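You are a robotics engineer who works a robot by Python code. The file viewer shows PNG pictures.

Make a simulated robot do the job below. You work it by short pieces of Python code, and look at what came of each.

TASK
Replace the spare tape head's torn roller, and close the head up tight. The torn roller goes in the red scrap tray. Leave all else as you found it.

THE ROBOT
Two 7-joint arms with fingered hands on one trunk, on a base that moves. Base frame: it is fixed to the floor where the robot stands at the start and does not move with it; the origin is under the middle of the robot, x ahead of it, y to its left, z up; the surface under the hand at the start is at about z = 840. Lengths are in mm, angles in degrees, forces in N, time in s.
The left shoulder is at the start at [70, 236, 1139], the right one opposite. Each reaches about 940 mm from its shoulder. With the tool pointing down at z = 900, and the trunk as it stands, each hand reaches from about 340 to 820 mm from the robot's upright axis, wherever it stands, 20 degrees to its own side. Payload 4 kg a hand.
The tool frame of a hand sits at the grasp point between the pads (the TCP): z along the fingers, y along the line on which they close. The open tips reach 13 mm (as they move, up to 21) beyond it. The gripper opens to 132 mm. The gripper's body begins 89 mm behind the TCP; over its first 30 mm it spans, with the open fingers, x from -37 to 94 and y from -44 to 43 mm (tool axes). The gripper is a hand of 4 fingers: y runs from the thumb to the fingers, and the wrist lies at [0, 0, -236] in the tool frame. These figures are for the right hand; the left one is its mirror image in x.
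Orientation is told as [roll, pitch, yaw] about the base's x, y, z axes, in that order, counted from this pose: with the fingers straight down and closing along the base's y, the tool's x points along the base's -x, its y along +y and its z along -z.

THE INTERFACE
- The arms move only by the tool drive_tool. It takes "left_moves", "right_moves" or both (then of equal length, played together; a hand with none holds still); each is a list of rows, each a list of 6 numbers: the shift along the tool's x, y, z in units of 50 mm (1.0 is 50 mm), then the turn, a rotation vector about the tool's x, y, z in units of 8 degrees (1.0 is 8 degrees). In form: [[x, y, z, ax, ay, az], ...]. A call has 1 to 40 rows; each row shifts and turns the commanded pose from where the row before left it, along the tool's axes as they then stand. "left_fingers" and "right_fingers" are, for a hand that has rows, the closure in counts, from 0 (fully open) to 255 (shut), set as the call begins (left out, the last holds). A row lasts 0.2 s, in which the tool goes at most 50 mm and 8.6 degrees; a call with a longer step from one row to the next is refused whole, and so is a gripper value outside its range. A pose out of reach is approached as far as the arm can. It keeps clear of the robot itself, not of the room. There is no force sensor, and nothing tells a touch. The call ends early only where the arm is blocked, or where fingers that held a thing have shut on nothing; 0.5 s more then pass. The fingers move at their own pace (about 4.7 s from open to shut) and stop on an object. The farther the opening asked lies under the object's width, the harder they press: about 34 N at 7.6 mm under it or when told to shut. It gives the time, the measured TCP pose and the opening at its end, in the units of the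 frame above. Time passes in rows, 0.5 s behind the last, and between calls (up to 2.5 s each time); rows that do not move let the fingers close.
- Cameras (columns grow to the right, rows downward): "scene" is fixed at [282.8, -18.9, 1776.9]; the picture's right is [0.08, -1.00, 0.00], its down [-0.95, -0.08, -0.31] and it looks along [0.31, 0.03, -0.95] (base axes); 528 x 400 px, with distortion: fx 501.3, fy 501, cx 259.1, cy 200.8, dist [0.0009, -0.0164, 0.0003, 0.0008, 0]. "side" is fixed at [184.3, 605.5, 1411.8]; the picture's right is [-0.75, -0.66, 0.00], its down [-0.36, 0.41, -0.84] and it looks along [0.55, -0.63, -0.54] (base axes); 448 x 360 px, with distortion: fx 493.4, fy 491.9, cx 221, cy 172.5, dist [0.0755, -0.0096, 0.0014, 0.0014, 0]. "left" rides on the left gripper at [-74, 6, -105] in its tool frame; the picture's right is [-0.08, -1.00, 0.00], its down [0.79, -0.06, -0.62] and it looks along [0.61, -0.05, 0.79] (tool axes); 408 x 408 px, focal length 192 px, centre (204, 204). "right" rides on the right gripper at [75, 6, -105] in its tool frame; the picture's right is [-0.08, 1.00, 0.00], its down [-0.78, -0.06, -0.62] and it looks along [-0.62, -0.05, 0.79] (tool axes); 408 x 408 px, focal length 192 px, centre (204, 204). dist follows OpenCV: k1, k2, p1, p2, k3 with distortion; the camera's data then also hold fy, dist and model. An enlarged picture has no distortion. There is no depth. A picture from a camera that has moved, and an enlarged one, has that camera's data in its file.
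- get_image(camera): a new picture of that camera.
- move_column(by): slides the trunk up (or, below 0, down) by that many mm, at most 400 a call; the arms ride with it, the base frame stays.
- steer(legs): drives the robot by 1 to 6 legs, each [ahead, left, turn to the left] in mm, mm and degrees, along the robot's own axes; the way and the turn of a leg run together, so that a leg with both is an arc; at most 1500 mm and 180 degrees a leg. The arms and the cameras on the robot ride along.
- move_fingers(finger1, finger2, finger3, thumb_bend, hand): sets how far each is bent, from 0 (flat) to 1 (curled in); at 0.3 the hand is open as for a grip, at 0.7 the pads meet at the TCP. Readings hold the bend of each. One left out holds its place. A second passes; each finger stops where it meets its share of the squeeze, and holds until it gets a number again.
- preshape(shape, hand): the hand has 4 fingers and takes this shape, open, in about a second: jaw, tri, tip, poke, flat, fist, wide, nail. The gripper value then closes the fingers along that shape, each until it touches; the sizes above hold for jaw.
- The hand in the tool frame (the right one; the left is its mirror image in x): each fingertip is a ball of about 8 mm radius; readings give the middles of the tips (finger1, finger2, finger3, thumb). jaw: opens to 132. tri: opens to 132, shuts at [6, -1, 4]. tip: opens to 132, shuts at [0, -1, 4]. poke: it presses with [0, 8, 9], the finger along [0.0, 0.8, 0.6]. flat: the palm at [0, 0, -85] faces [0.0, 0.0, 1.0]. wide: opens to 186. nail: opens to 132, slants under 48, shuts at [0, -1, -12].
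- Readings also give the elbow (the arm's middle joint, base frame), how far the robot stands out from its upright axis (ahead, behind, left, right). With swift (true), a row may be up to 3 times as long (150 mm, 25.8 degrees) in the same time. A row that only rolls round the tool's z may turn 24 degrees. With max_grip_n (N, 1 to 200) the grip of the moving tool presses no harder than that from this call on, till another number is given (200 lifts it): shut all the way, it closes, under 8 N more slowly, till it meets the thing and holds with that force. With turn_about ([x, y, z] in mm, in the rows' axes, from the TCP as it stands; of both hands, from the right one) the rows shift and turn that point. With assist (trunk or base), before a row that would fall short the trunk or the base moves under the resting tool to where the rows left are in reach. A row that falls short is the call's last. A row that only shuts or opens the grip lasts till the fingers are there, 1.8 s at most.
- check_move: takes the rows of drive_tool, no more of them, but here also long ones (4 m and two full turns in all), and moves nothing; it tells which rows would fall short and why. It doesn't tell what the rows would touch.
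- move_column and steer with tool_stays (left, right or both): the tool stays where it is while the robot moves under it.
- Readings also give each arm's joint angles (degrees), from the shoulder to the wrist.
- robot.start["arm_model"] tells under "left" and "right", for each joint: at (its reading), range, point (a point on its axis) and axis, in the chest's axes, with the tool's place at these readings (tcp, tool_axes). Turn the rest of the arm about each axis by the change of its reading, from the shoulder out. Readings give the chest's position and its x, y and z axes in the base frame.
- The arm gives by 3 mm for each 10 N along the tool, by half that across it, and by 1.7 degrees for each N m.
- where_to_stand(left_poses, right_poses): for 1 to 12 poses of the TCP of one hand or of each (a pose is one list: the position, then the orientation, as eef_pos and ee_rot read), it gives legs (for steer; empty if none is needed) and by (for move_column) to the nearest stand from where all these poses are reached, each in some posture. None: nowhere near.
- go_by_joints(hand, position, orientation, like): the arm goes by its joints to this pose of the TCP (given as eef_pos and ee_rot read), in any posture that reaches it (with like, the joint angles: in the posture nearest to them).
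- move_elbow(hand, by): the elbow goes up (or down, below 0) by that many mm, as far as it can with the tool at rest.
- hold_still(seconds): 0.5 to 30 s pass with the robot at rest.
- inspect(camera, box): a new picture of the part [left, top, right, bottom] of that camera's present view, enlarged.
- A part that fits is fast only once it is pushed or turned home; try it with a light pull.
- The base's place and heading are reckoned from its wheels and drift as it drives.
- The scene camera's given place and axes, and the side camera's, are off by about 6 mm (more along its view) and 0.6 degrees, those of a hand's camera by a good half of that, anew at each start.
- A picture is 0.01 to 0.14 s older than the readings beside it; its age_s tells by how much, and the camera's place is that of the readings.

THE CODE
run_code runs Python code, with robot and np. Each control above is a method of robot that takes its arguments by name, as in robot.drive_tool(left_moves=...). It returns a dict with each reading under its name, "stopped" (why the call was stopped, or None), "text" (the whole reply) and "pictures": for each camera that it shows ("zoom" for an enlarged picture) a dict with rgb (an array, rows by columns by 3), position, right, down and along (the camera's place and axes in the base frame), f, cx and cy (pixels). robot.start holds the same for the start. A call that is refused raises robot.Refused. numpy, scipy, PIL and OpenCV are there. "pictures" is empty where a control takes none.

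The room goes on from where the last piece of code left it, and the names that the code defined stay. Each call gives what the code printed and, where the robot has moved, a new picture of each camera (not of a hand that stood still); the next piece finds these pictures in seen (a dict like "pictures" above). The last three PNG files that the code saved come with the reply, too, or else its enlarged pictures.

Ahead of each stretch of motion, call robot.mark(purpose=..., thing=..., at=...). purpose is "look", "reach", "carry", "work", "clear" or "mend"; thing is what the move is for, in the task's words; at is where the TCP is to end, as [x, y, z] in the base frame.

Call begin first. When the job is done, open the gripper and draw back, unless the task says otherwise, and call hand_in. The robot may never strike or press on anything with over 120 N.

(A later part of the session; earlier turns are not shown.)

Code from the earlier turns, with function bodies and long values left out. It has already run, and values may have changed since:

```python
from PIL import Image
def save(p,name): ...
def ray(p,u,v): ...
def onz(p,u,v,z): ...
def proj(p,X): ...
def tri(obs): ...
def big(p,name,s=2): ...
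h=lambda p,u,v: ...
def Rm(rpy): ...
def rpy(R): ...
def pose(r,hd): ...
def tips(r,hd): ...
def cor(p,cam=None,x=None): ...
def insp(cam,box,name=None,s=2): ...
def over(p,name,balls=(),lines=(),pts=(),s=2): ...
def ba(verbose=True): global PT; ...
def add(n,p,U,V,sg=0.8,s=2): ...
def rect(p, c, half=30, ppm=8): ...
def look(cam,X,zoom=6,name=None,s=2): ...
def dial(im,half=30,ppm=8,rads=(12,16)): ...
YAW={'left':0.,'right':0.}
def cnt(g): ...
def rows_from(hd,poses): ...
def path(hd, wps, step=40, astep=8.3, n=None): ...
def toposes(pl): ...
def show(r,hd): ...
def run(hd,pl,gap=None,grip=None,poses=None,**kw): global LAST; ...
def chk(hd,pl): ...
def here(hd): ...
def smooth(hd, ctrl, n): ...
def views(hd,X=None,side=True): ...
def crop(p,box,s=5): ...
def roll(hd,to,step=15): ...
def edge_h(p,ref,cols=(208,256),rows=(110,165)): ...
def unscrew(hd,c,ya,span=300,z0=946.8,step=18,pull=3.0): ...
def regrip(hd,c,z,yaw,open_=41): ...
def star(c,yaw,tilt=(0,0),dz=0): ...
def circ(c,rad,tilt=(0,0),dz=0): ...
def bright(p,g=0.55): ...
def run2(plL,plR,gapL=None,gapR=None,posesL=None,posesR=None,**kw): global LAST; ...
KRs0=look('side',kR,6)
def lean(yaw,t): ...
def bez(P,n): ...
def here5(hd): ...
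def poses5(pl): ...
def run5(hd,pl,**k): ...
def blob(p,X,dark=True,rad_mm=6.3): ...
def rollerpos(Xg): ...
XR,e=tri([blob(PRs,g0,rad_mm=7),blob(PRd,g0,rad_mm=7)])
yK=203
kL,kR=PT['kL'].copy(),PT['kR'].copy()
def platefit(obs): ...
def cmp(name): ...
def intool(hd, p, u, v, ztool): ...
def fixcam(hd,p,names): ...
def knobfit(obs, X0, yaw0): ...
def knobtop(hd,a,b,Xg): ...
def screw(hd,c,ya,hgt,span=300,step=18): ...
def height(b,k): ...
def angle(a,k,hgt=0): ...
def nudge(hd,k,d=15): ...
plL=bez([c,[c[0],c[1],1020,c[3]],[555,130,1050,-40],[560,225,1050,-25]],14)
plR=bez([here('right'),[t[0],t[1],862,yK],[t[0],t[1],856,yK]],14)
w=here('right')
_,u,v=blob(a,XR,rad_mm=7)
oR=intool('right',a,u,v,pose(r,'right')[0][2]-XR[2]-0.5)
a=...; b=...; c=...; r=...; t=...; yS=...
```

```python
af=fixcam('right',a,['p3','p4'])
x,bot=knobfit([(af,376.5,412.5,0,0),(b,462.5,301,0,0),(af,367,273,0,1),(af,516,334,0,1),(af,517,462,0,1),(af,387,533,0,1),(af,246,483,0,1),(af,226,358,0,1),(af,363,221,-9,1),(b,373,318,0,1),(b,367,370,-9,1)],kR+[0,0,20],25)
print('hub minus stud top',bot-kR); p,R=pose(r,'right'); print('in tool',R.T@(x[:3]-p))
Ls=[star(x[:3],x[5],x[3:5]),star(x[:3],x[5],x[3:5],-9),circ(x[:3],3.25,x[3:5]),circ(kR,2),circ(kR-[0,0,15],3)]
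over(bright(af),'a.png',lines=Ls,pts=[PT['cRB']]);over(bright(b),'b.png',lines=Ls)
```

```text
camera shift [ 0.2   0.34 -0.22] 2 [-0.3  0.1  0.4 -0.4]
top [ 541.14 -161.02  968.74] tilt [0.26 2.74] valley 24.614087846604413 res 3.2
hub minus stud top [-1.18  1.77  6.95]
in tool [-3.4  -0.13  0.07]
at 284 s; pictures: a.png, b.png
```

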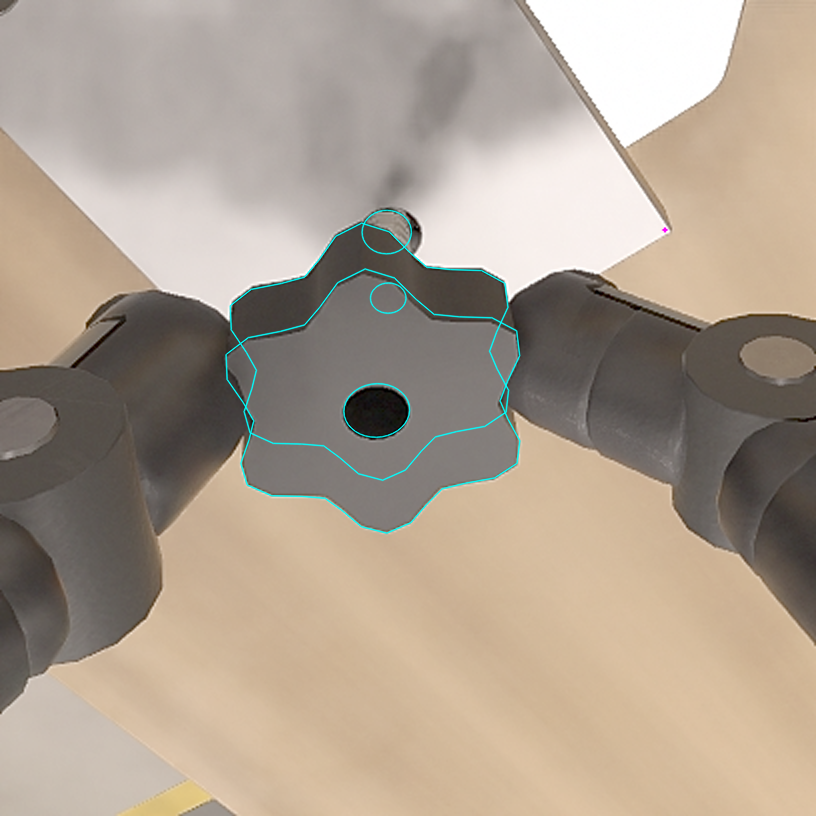

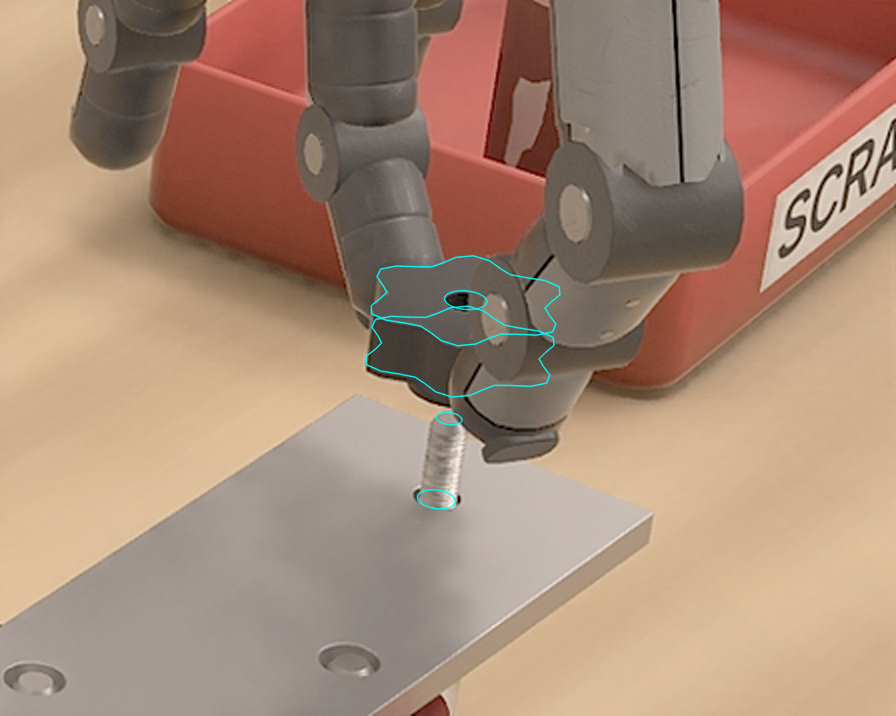

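```python
cam0=af['position'].copy(); bot0=bot.copy()
r=run('right',[np.r_[544.0,-160.2,z,yS] for z in (966,965,964,963.5)])
a,b=views('right',kR+[0,0,10]); af=fixcam('right',a,['p3','p4']); print('hub minus stud top',bot0+af['position']-cam0-kR)
```

```text
t 284.7 stop None right [ 545.  -159.   964.3] [-0.2, 0.0, -124.9] err [1.  1.2 0.8] [0.11 0.16 0.1 ] gap 25.5
  tips [[23.0, 78.6, 3.3], [0.5, 19.9, 5.5], [-23.0, 80.1, 3.2], [0.3, -20.5, 3.3]] J [131.9, 24.1, -127.5, 99.3, -66.2, 34.2, -165.2]
camera shift [ 0.24  0.05 -0.24] 2 [-0.1  0.1  0.2 -0.4]
hub minus stud top [0.86 0.98 3.52]
at 285 s; pictures: scene, right, side, a.png, b.png
```

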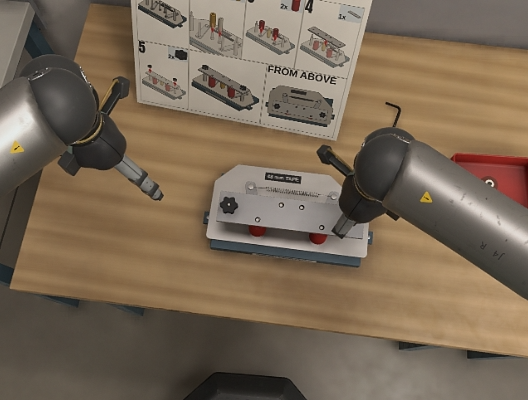

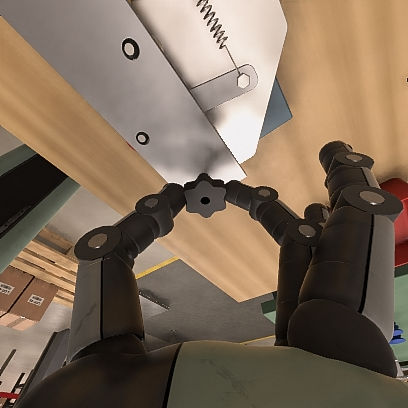

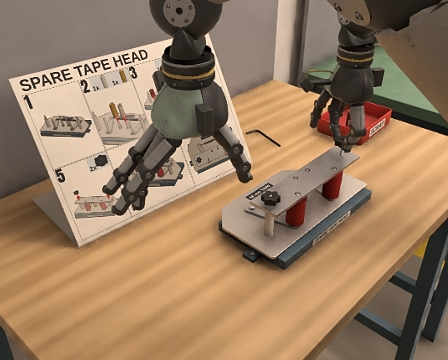

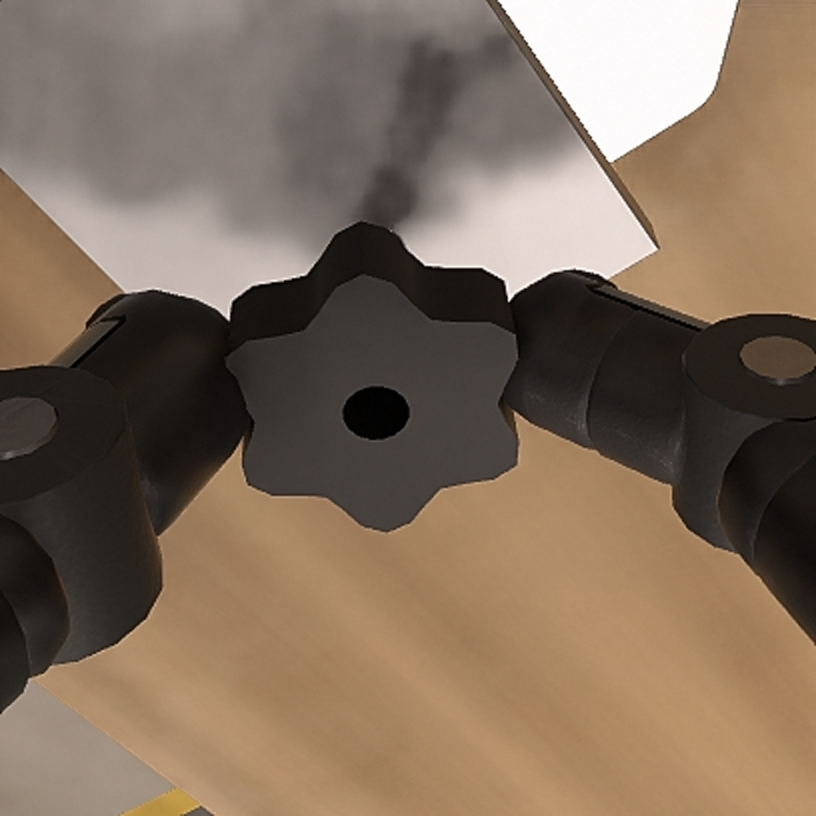

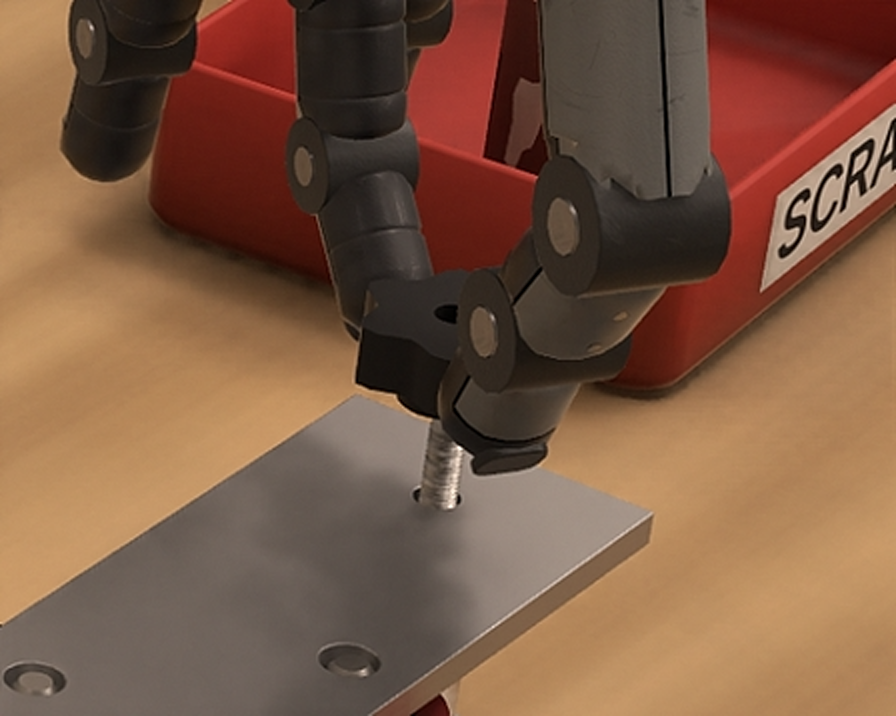

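```python
r=run('right',[np.r_[543.4,-160.8,z,yS] for z in (963,962,961,960,958.5,957,955.5)])
a,b=views('right',kR+[0,0,10]); af=fixcam('right',a,['p3','p4']); print('hub minus stud top',bot0+af['position']-cam0-kR)
```

```text
t 286.4 stop None right [ 543.8 -160.6  955.6] [-0.2, -0.1, -124.9] err [0.4 0.2 0.1] [0.03 0.22 0.1 ] gap 25.7
  tips [[23.0, 78.6, 3.3], [0.5, 19.9, 5.5], [-23.0, 80.1, 3.2], [0.3, -20.5, 3.3]] J [131.1, 24.4, -127.6, 99.9, -65.7, 33.1, -164.8]
camera shift [0.26 0.52 0.04] 2 [-0.4 -0.1  0.4 -0.1]
hub minus stud top [ 0.19  0.25 -5.4 ]
at 286 s; pictures: scene, right, side, a.png, b.png
```

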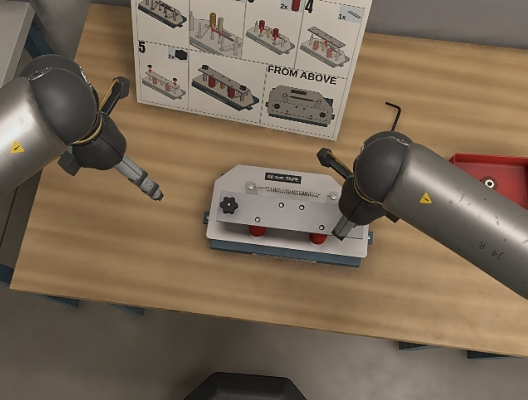

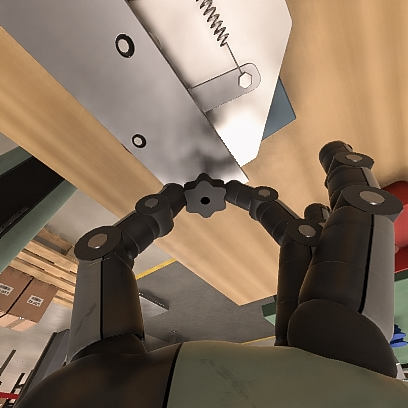

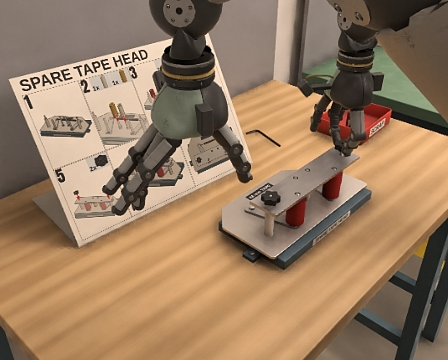

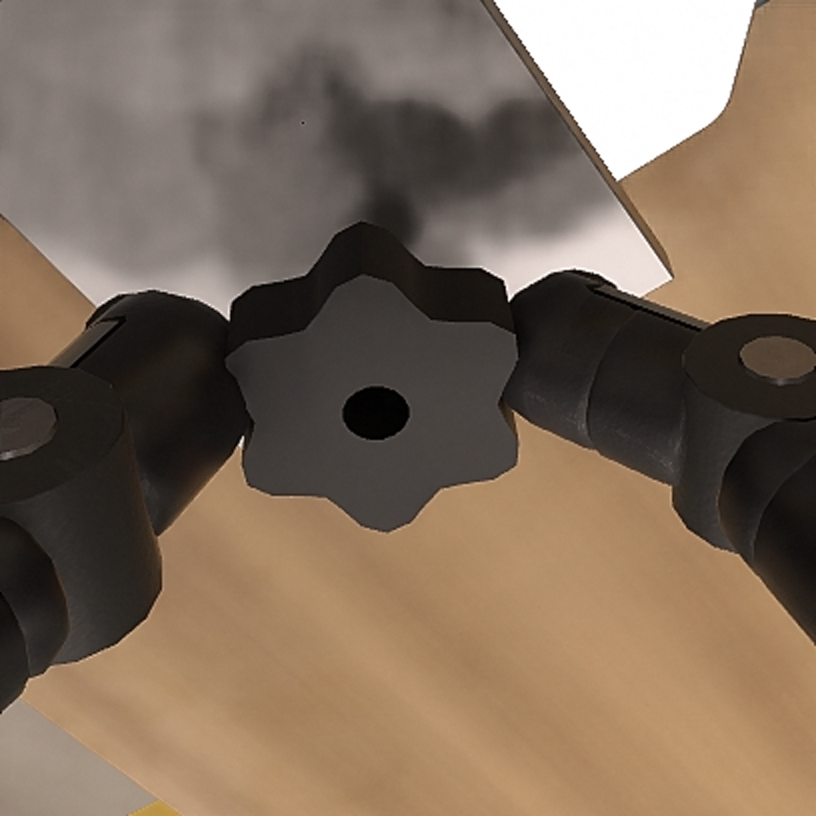

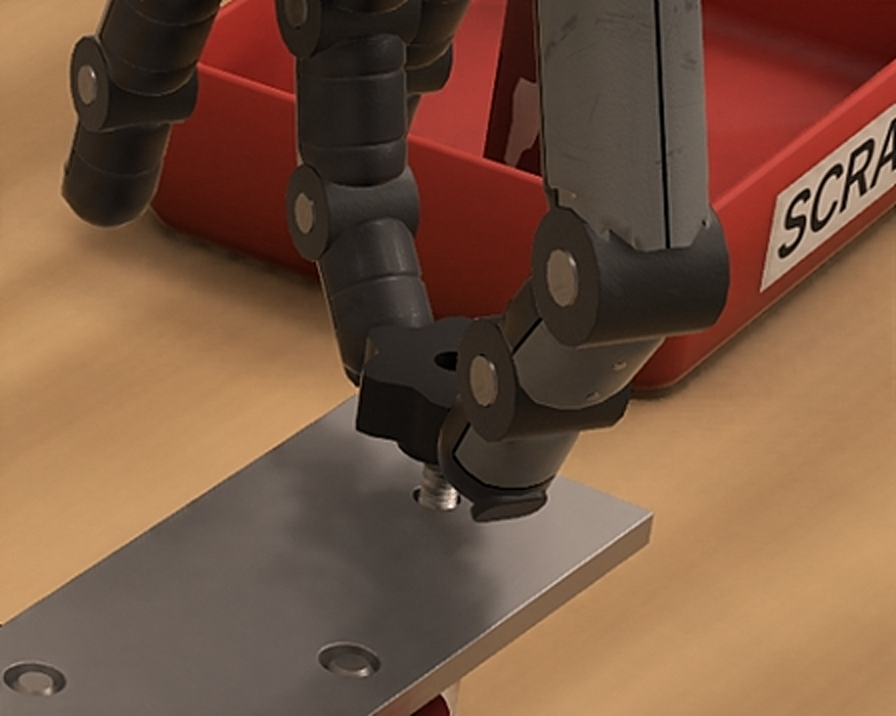

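```python
r=run('right',[np.r_[543.0,-160.8,z,yS] for z in (954,952.5,951,949.5,948.7)])
a,b=views('right',kR); af=fixcam('right',a,['p3','p4']); print('hub minus stud top',bot0+af['position']-cam0-kR)
```

```text
t 287.5 stop None right [ 543.5 -160.7  949.8] [-0.1, -0.1, -124.9] err [0.5 0.1 1.1] [-0.02  0.14  0.1 ] gap 25.6
  tips [[23.0, 78.6, 3.3], [0.2, 18.6, 5.0], [-23.0, 80.1, 3.2], [-0.4, -22.0, 3.4]] J [130.5, 24.5, -127.7, 100.2, -65.3, 32.3, -164.5]
camera shift [-0.38  0.68 -0.45] 2 [-0.4  0.5  0.2 -1. ]
hub minus stud top [ -0.35   0.41 -10.99]
at 288 s; pictures: scene, right, side, a.png, b.png
```

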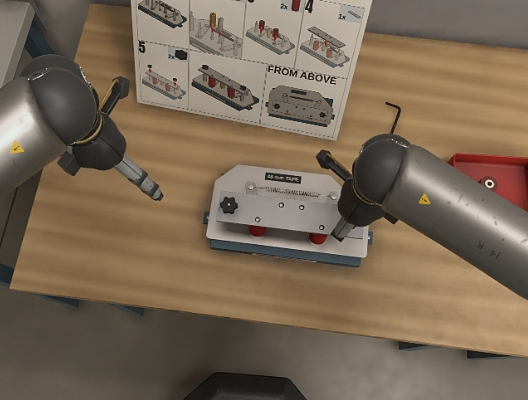

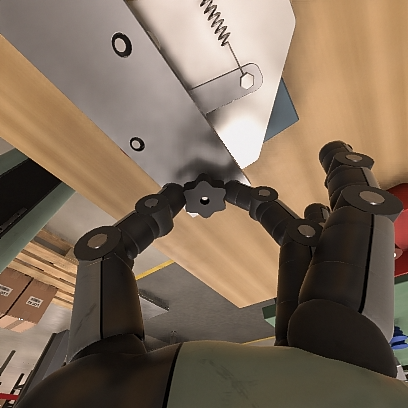

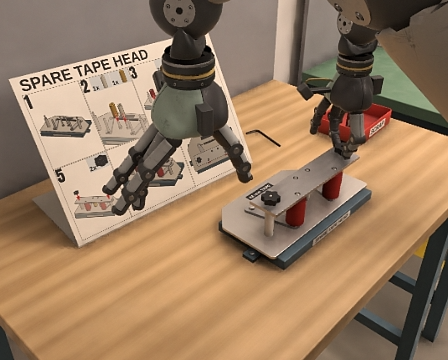

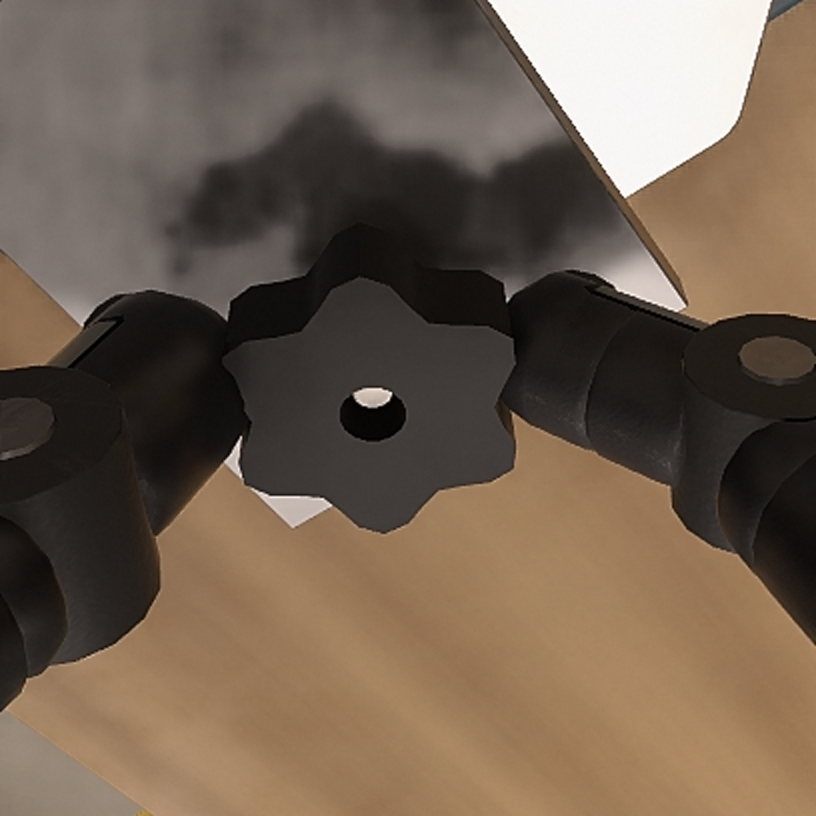

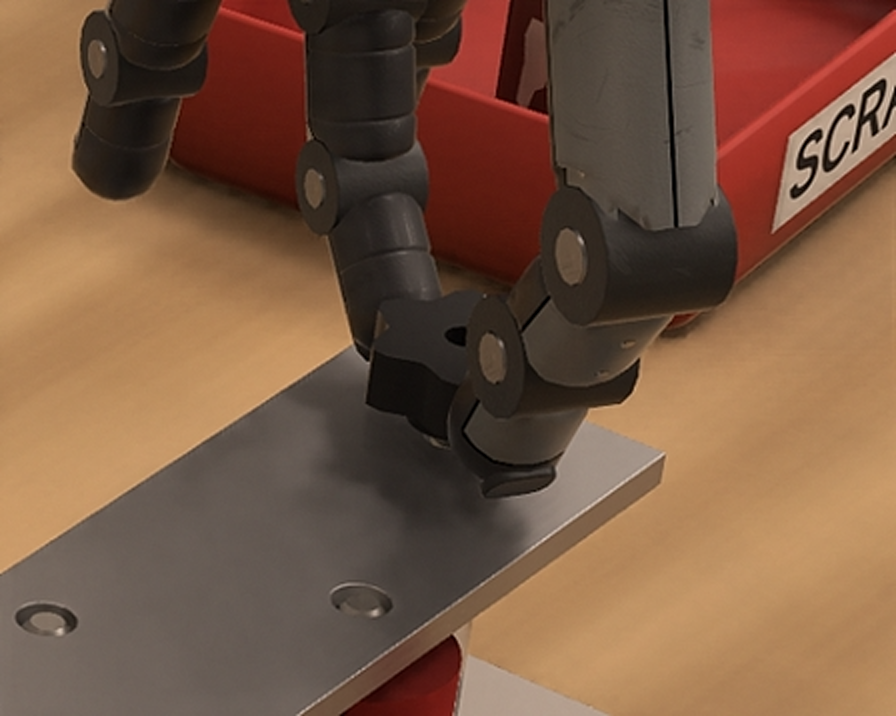

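```python
robot.mark(purpose='work',thing='right star knob: screw down tight',at=[kR[0],kR[1],946])
o_=np.array([-2.6,-0.3,0]); pl=[]
for yw in np.linspace(yS,-92,41)[1:]:
    t=kR-Rm([0,0,yw])@o_; pl.append(np.r_[t[:2],948.3-(yS-yw)/360,yw])
r=run('right',pl); a,b=views('right',kR); print('height',height(b,kR),'start',height(KRs0,kR),'valley',angle(a,kR,3.1))
```

```text
t 295.9 stop None right [ 543.  -159.1  948.1] [0.0, 0.3, -91.9] err [1.03 1.03 0.71] [ 0.3  -0.01  0.1 ] gap 24.8
  tips [[23.1, 77.9, 3.4], [0.5, 17.5, 4.3], [-22.9, 76.9, 3.4], [0.1, -20.3, 3.2]] J [125.2, 27.5, -119.3, 99.4, -73.1, 28.4, 160.1]
height 2.95 start 0.2 valley -0.4
at 296 s; pictures: scene, right, side, a.png, b.png
```

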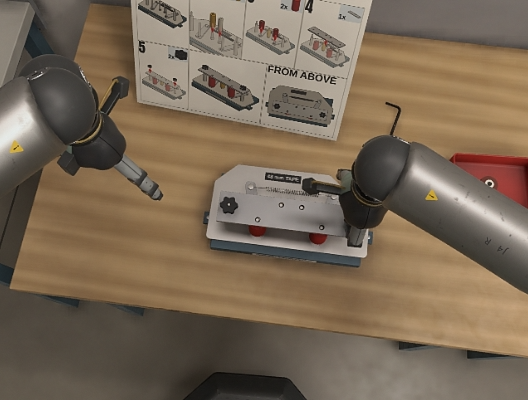

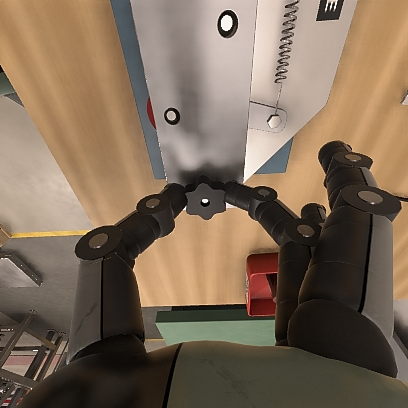

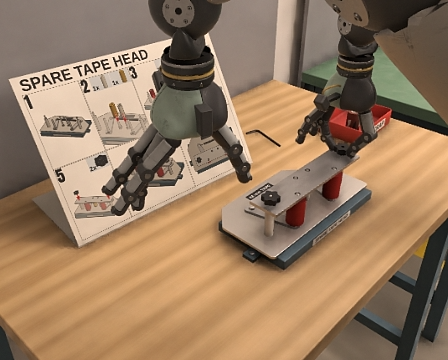

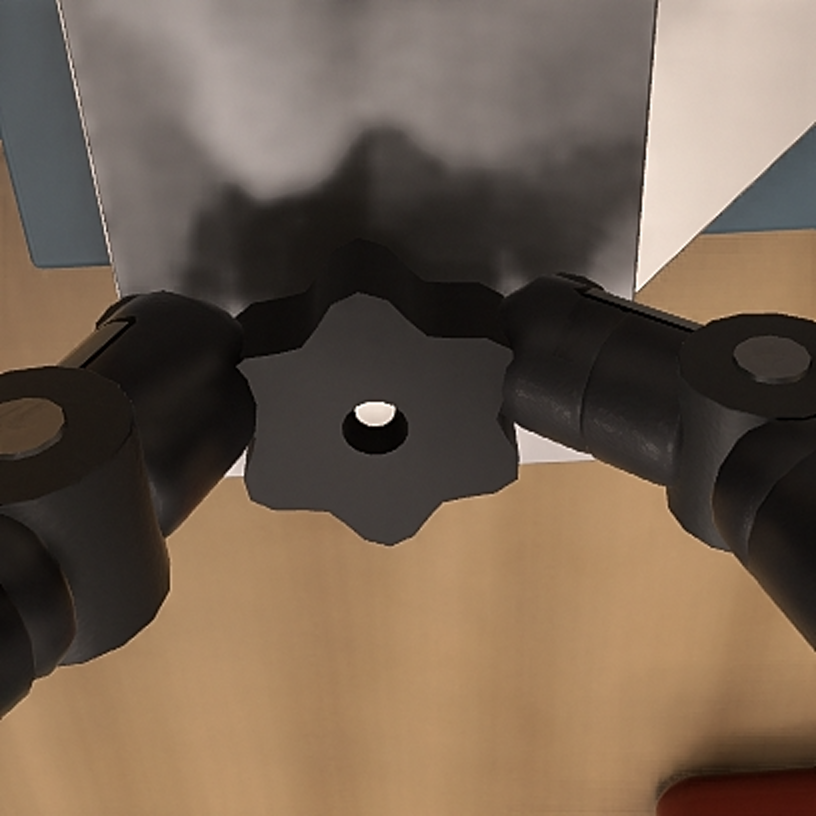

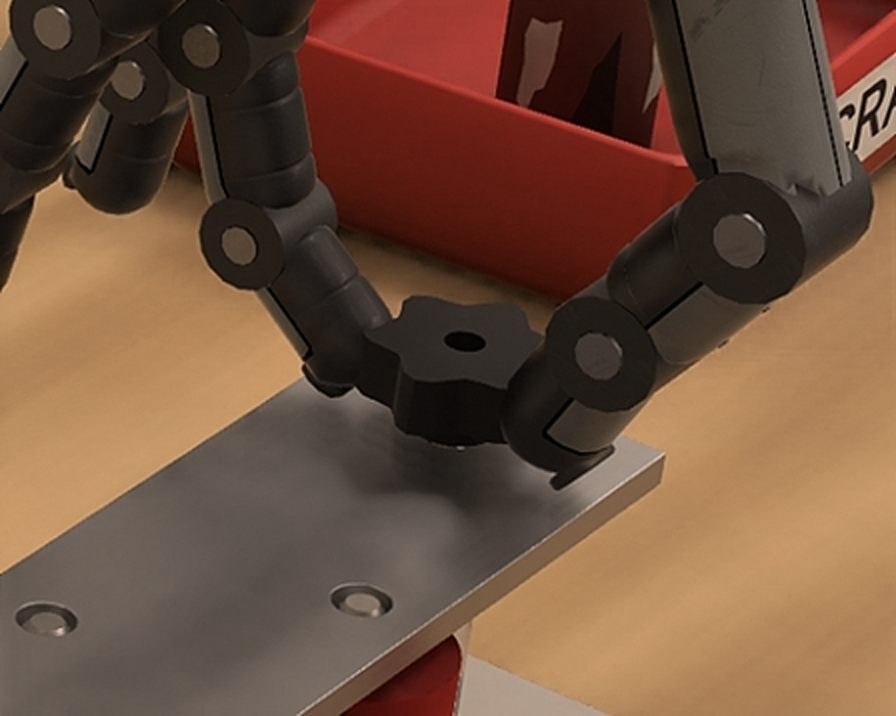

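```python
H=3.1
for i in range(3):
    r=screw('right',kR,228,H-0.2,span=322); a,b=views('right',kR); H-=0.88; print('height',height(b,kR),'valley',angle(a,kR,H))
    if r['stopped'] or not 22<r['right_finger_gap']<33: break
```

```text
t 297.6 stop None right [ 540.5 -161.1  947.7] [0.0, -0.2, -91.9] err [-1.47 -0.97  0.31] [-0.2   0.01  0.1 ] gap 43.1
  tips [[24.0, 103.0, -12.5], [-0.3, 29.4, 5.9], [-23.1, 101.4, -11.1], [0.6, -31.3, 3.6]] J [125.3, 27.3, -119.4, 99.4, -73.4, 28.4, 160.0]
t 301.3 stop None right [ 541.7 -164.   950.8] [-0.2, 0.0, -132.1] err [ 0.12 -1.28  1.3 ] [ 0.13  0.15 -0.1 ] gap 43.1
  tips [[24.0, 103.0, -12.5], [-0.3, 29.4, 5.9], [-22.9, 102.3, -13.1], [0.6, -31.3, 3.6]] J [133.2, 23.7, -131.5, 101.4, -61.2, 34.1, -155.9]
t 302.6 stop None right [ 540.3 -162.3  950.9] [0.0, -0.2, -132.1] err [-1.28  0.42  1.4 ] [-0.15  0.13 -0.1 ] gap 25.8
  tips [[22.5, 93.1, -4.1], [0.0, 18.8, 3.8], [-23.1, 94.7, -6.0], [-0.9, -20.3, 3.4]] J [133.2, 23.5, -131.5, 101.5, -61.3, 33.9, -155.7]
t 306.8 stop None right [ 541.  -163.2  950.1] [0.1, -0.1, -94.1] err [-0.58 -0.48  1.3 ] [-0.11 -0.09 -0.1 ] gap 25.8
  tips [[22.9, 78.0, 3.1], [0.0, 18.8, 3.8], [-23.3, 77.6, 4.1], [0.2, -19.5, 1.1]] J [125.2, 27.7, -119.2, 99.6, -73.9, 28.0, 161.9]
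height 2.1 valley -20.7
t 308.5 stop None right [ 541.5 -162.2  950.8] [0.1, -0.2, -93.8] err [-0.08  0.52  2.  ] [-0.21 -0.09  0.2 ] gap 41.9
  tips [[22.8, 102.5, -12.1], [0.5, 29.6, 5.2], [-23.1, 99.3, -8.9], [0.7, -30.0, 4.0]] J [125.3, 27.6, -119.1, 99.4, -73.9, 28.2, 161.6]
t 312.1 stop None right [ 542.1 -162.5  950.9] [0.0, -0.3, -132.0] err [0.52 0.22 2.28] [-0.22  0.2  -0.  ] gap 41.9
  tips [[22.8, 100.6, -9.5], [0.5, 29.6, 5.2], [-23.1, 99.3, -8.9], [0.7, -30.0, 4.0]] J [133.2, 23.2, -131.7, 101.4, -61.2, 34.0, -155.7]
t 313.4 stop None right [ 541.1 -162.4  948.4] [0.1, -0.4, -132.2] err [-0.48  0.32 -0.22] [-0.36  0.19 -0.2 ] gap 26.5
  tips [[23.0, 91.5, -3.0], [0.2, 18.7, 3.8], [-21.9, 91.9, -3.9], [0.1, -20.2, 2.3]] J [133.1, 23.2, -131.7, 101.5, -61.1, 33.8, -155.5]
t 317.7 stop None right [ 541.  -161.9  948. ] [0.0, -0.1, -93.9] err [-0.58  0.82  0.08] [-0.1   0.01  0.1 ] gap 26.4
  tips [[23.2, 78.1, 4.5], [0.2, 18.7, 3.8], [-22.9, 77.9, 5.0], [0.3, -20.0, 2.0]] J [125.3, 27.8, -119.4, 99.7, -73.5, 28.1, 162.0]
height 1.2 valley 15.3
t 319.4 stop None right [ 542.1 -162.7  949.4] [-0.1, 0.0, -93.8] err [0.52 0.02 1.48] [0.01 0.1  0.2 ] gap 39.1
  tips [[22.9, 100.8, -10.5], [-0.1, 28.5, 6.3], [-23.5, 102.1, -10.8], [0.3, -29.7, 4.1]] J [125.3, 27.7, -119.4, 99.4, -73.6, 28.3, 161.7]
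t 322.9 stop None right [ 540.6 -162.6  948. ] [0.1, -0.3, -132.0] err [-0.98  0.12  0.26] [-0.29  0.13  0.  ] gap 39.0
  tips [[23.0, 103.3, -11.8], [-0.1, 28.5, 6.3], [-23.0, 101.0, -11.9], [0.3, -29.7, 4.1]] J [133.0, 23.3, -131.6, 101.4, -61.1, 33.7, -155.7]
t 325.0 stop None right [ 541.5 -162.3  947.5] [0.1, -0.3, -132.1] err [-0.08  0.42 -0.24] [-0.29  0.13 -0.1 ] gap 25.4
  tips [[22.4, 77.5, 4.2], [0.1, 19.4, 4.7], [-22.8, 84.2, 0.9], [0.1, -21.5, 3.4]] J [132.9, 23.3, -131.5, 101.5, -61.2, 33.6, -155.4]
t 329.3 stop None right [ 541.5 -161.8  946.7] [0.0, 0.0, -94.1] err [-0.08  0.92 -0.34] [ 0.   0.  -0.1] gap 25.4
  tips [[23.4, 77.1, 4.1], [0.1, 19.4, 4.7], [-22.2, 77.8, 2.8], [0.1, -21.5, 3.4]] J [125.8, 27.4, -120.5, 99.8, -72.4, 28.6, 162.5]
height 0.4 valley -11.0
at 329 s; pictures: scene, right, side, a.png, b.png
```

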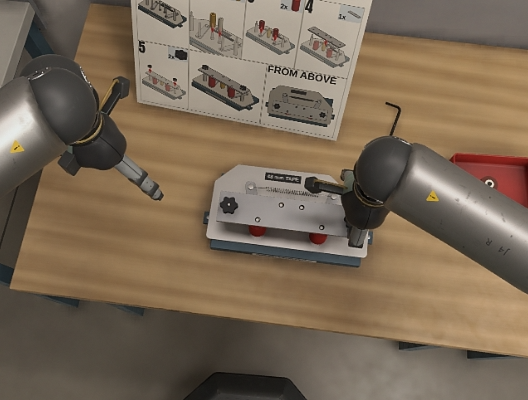

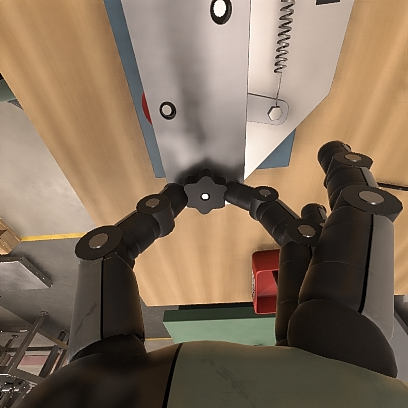

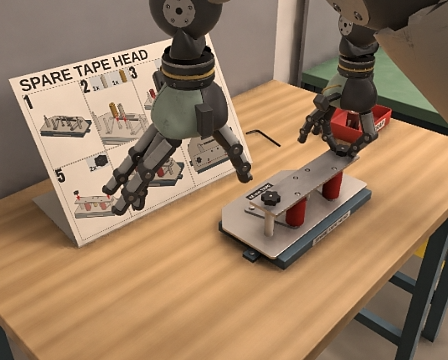

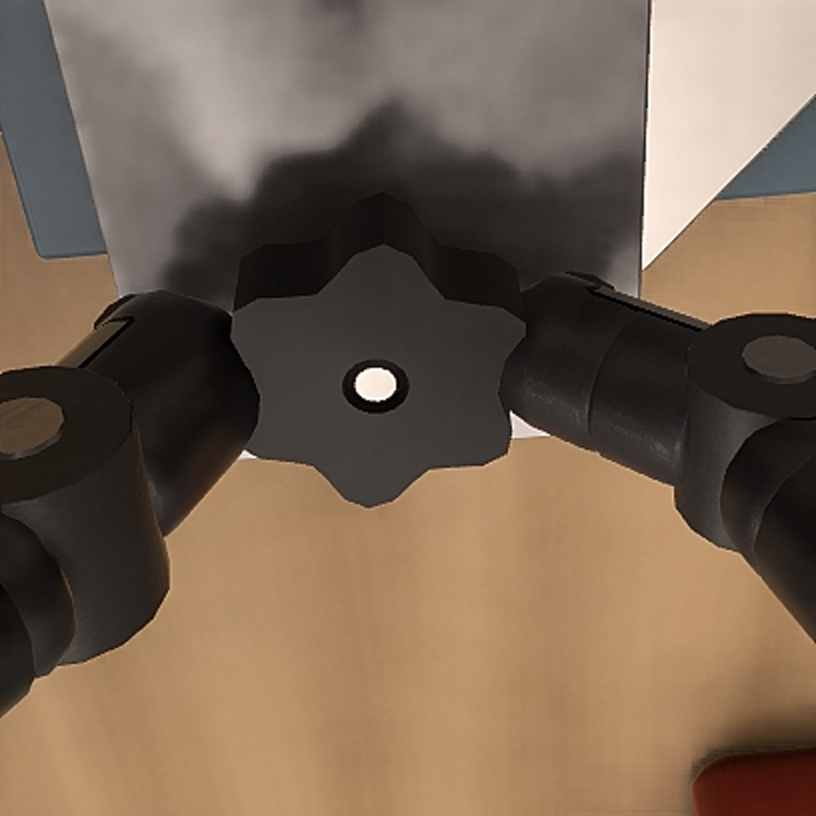

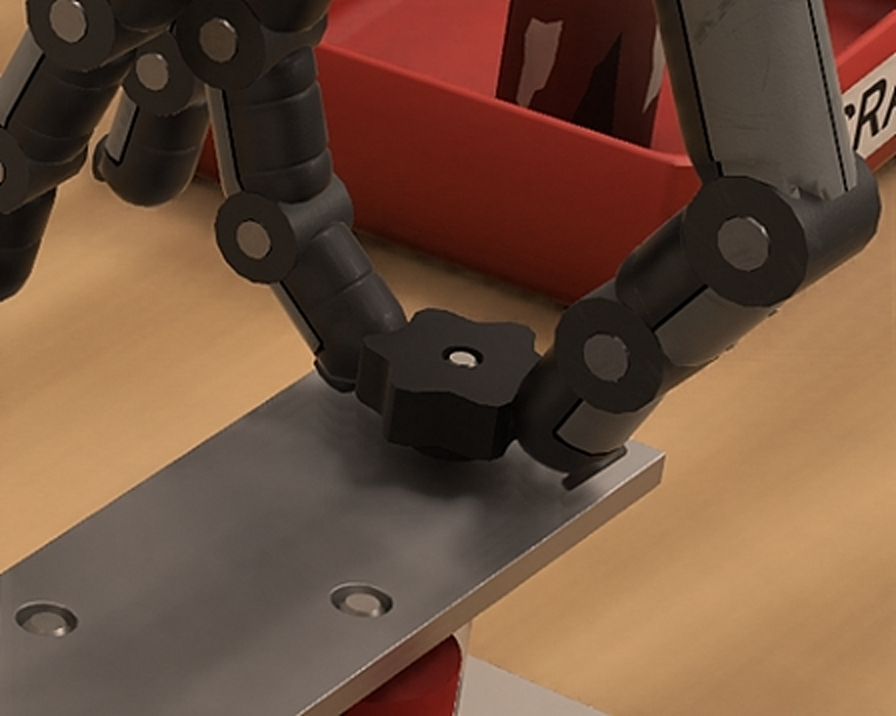

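```python
regrip('right',kR,946.6,199); a=insp('right',[150,140,270,260]); A0=angle(a,kR,.4); print('valley',A0)
w=np.r_[kR[:2],946.3,192]
ys=list(np.linspace(192,66,8)[1:])+[52,41,32,24,17,11,5,-1]
r=run('right',[w]+[np.r_[w[:3],y] for y in ys])
a,b=views('right',kR); A1=angle(a,kR); print('height',height(b,kR),'valley',A1,'slip',(A1-A0+200+30)%60-30)
```

```text
t 331.4 stop None right [ 541.5 -161.8  948.4] [-0.1, -0.1, -93.9] err [-0.08  0.92  1.36] [-0.09  0.11  0.1 ] gap 42.0
  tips [[22.8, 101.9, -12.3], [-0.4, 28.2, 5.0], [-24.0, 102.2, -11.2], [-0.1, -30.4, 2.8]] J [125.9, 27.2, -120.5, 99.5, -72.5, 28.9, 162.0]
t 334.7 stop None right [ 542.3 -163.6  948.2] [0.2, -0.4, -161.0] err [ 0.72 -0.88  1.6 ] [-0.32  0.31  0.  ] gap 42.0
  tips [[22.8, 101.9, -12.3], [-0.4, 28.2, 5.0], [-24.0, 102.2, -11.2], [-0.1, -30.4, 2.8]] J [130.7, 24.4, -128.5, 100.8, -64.5, 32.3, -128.0]
t 336.0 stop None right [ 541.3 -162.5  946.9] [0.2, -0.3, -161.3] err [-0.28  0.22  0.3 ] [-0.29  0.22 -0.3 ] gap 27.7
  tips [[23.0, 90.5, -3.4], [0.0, 19.5, 3.9], [-23.3, 91.0, -2.9], [0.4, -21.7, 1.8]] J [130.7, 24.5, -128.5, 100.9, -64.5, 32.2, -127.7]
valley -9.4
t 339.6 stop None right [ 541.8 -162.   947. ] [-0.1, 0.1, -1.0] err [0.22 0.72 0.7 ] [-0.1  0.1  0. ] gap 27.0
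  tips [[23.2, 79.1, 4.2], [0.0, 19.5, 3.9], [-23.5, 78.6, 2.2], [0.4, -21.7, 1.8]] J [126.0, 27.2, -120.9, 99.7, -72.1, 28.8, 69.4]
height 2.4 valley -23.0 slip 6.400000000000006
at 340 s; pictures: scene, right, side, a.png, b.png
```

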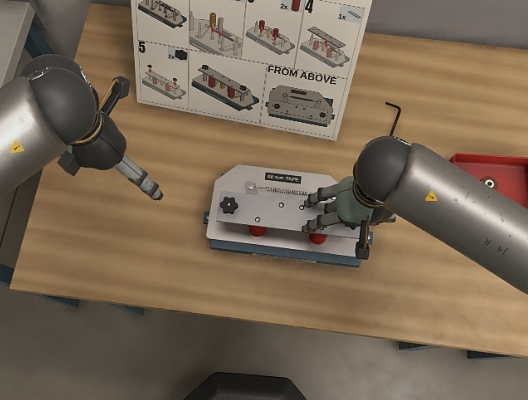

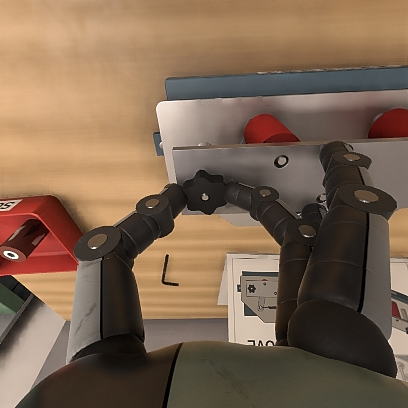

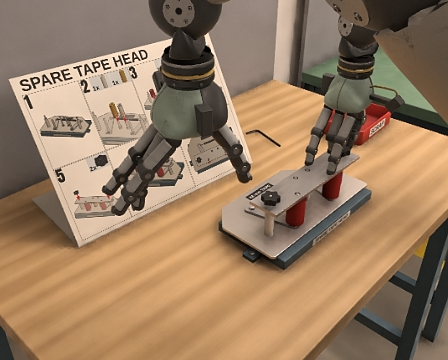

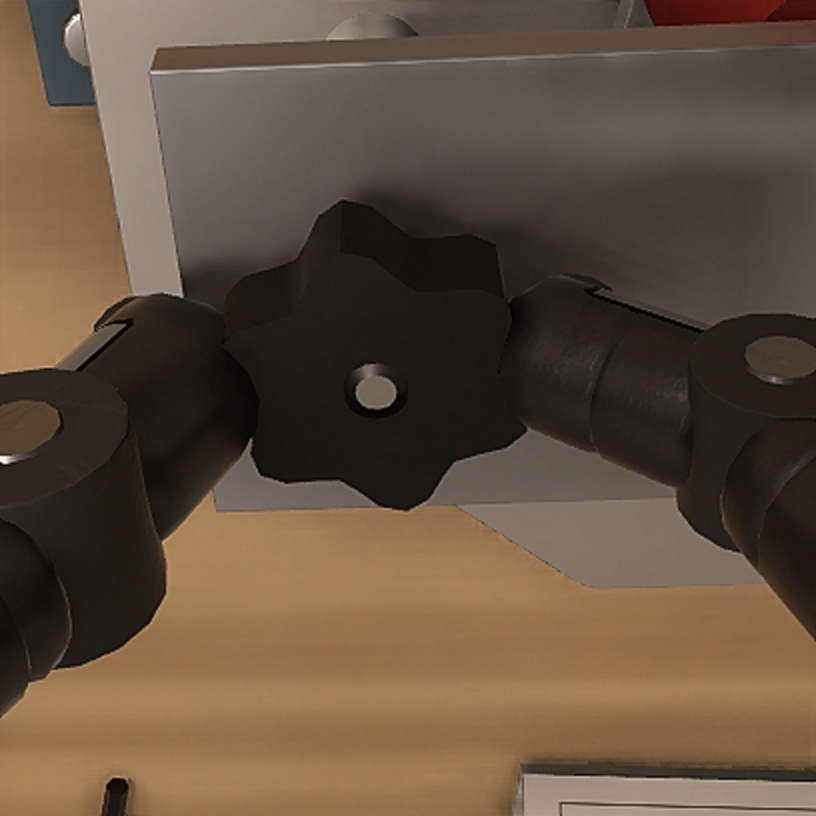

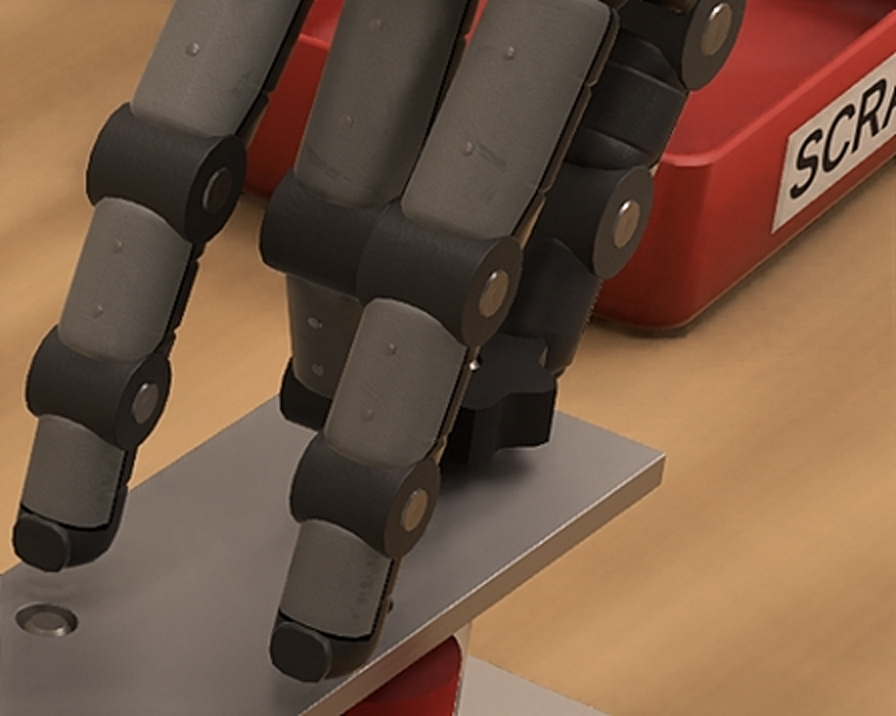

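```python
for d_ in (25,20):
    A0=A1; r,a,A1=nudge('right',kR,d_); d=(A0-A1+10)%60-10; lag=r['right_ee_rot'][2]-YAW['right']; print(A1,'turned',d,'of',d_,'lag',lag)
    if d<0.5*d_ or lag>1.2 or r['stopped']: break
b=look('side',kR,6,'b.png')
```

```text
t 341.0 stop None right [ 541.6 -162.   947. ] [0.2, 0.2, -25.5] err [0.02 0.72 0.7 ] [0.27 0.09 0.5 ] gap 27.0
  tips [[23.2, 79.1, 4.2], [0.0, 19.5, 3.9], [-23.5, 78.6, 2.2], [-0.1, -19.6, 2.1]] J [126.3, 27.2, -121.5, 99.6, -71.3, 29.2, 94.0]
15.4 turned 21.6 of 25 lag 0.5
t 342.3 stop None right [ 541.5 -161.9  947.3] [-0.1, 0.0, -45.7] err [-0.08  0.82  1.  ] [-0.07  0.07  0.3 ] gap 27.0
  tips [[23.2, 79.1, 4.2], [0.0, 19.5, 3.9], [-23.5, 78.6, 2.2], [-0.1, -19.6, 2.1]] J [124.9, 27.7, -119.2, 99.6, -73.5, 27.8, 113.7]
0.5 turned 14.899999999999999 of 20 lag 0.29999999999999716
at 342 s; pictures: scene, right, side, a.png, b.png
```

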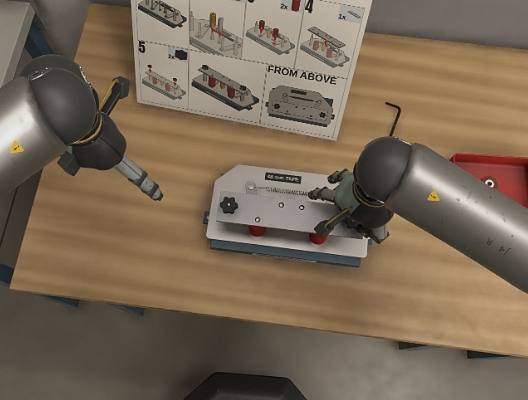

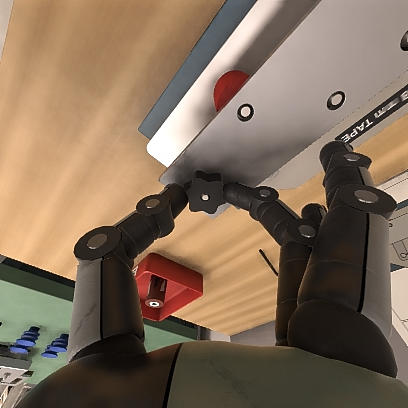

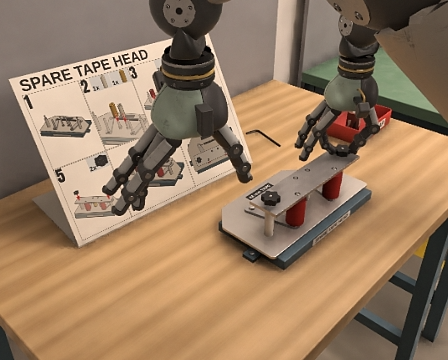

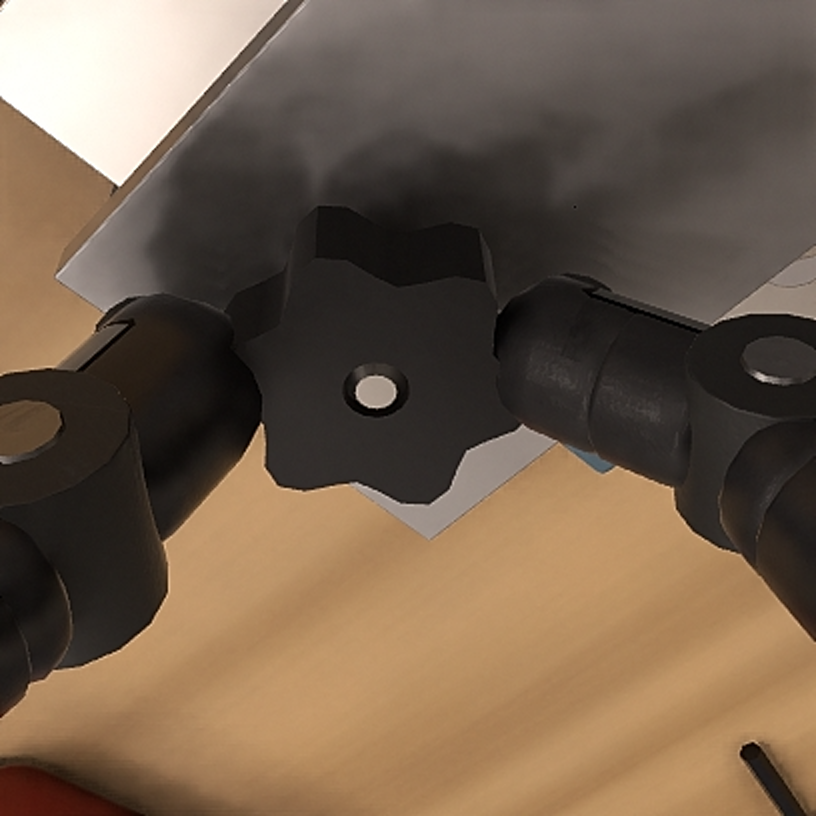

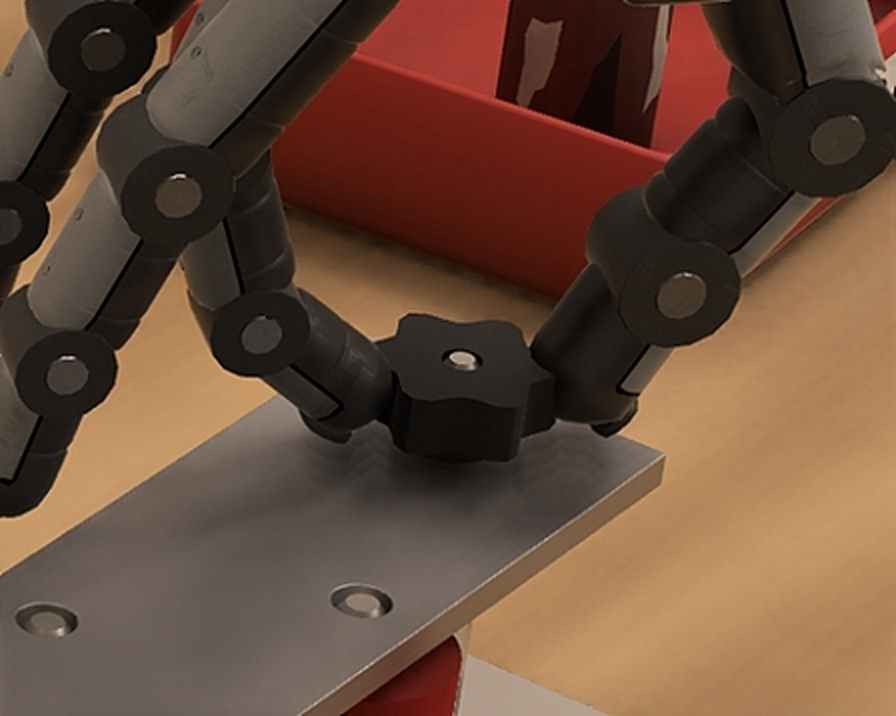

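```python
for d_ in (25,20):
    A0=A1; r,a,A1=nudge('right',kR,d_); d=(A0-A1+10)%60-10; lag=r['right_ee_rot'][2]-YAW['right']; print(A1,'turned',d,'of',d_,'lag',lag)
    if d<0.5*d_ or lag>1.2 or r['stopped']: break
b=look('side',kR,6,'b.png')
bx=[160,135,295,245]; print(KRs0['cx'],KRs0['cy'],b['cx'],b['cy'])
Image.fromarray(np.hstack([crop(KRs0,[205,160,255,197],11),crop(b,[205,160,255,197],11)])).save('c.png')
```

```text
t 343.6 stop None right [ 541.3 -162.   947.5] [0.2, -0.1, -69.8] err [-0.28  0.72  1.2 ] [-0.03 -0.22  1.2 ] gap 27.0
  tips [[23.2, 79.1, 4.2], [0.0, 19.5, 3.9], [-23.5, 78.6, 2.2], [-0.1, -19.6, 2.1]] J [125.3, 27.9, -119.6, 99.8, -73.1, 28.0, 138.0]
-17.5 turned 18.0 of 25 lag 1.2000000000000028
-490.4 325.4 -490.4 325.4
at 344 s; pictures: scene, right, side, a.png, b.png, c.png
```

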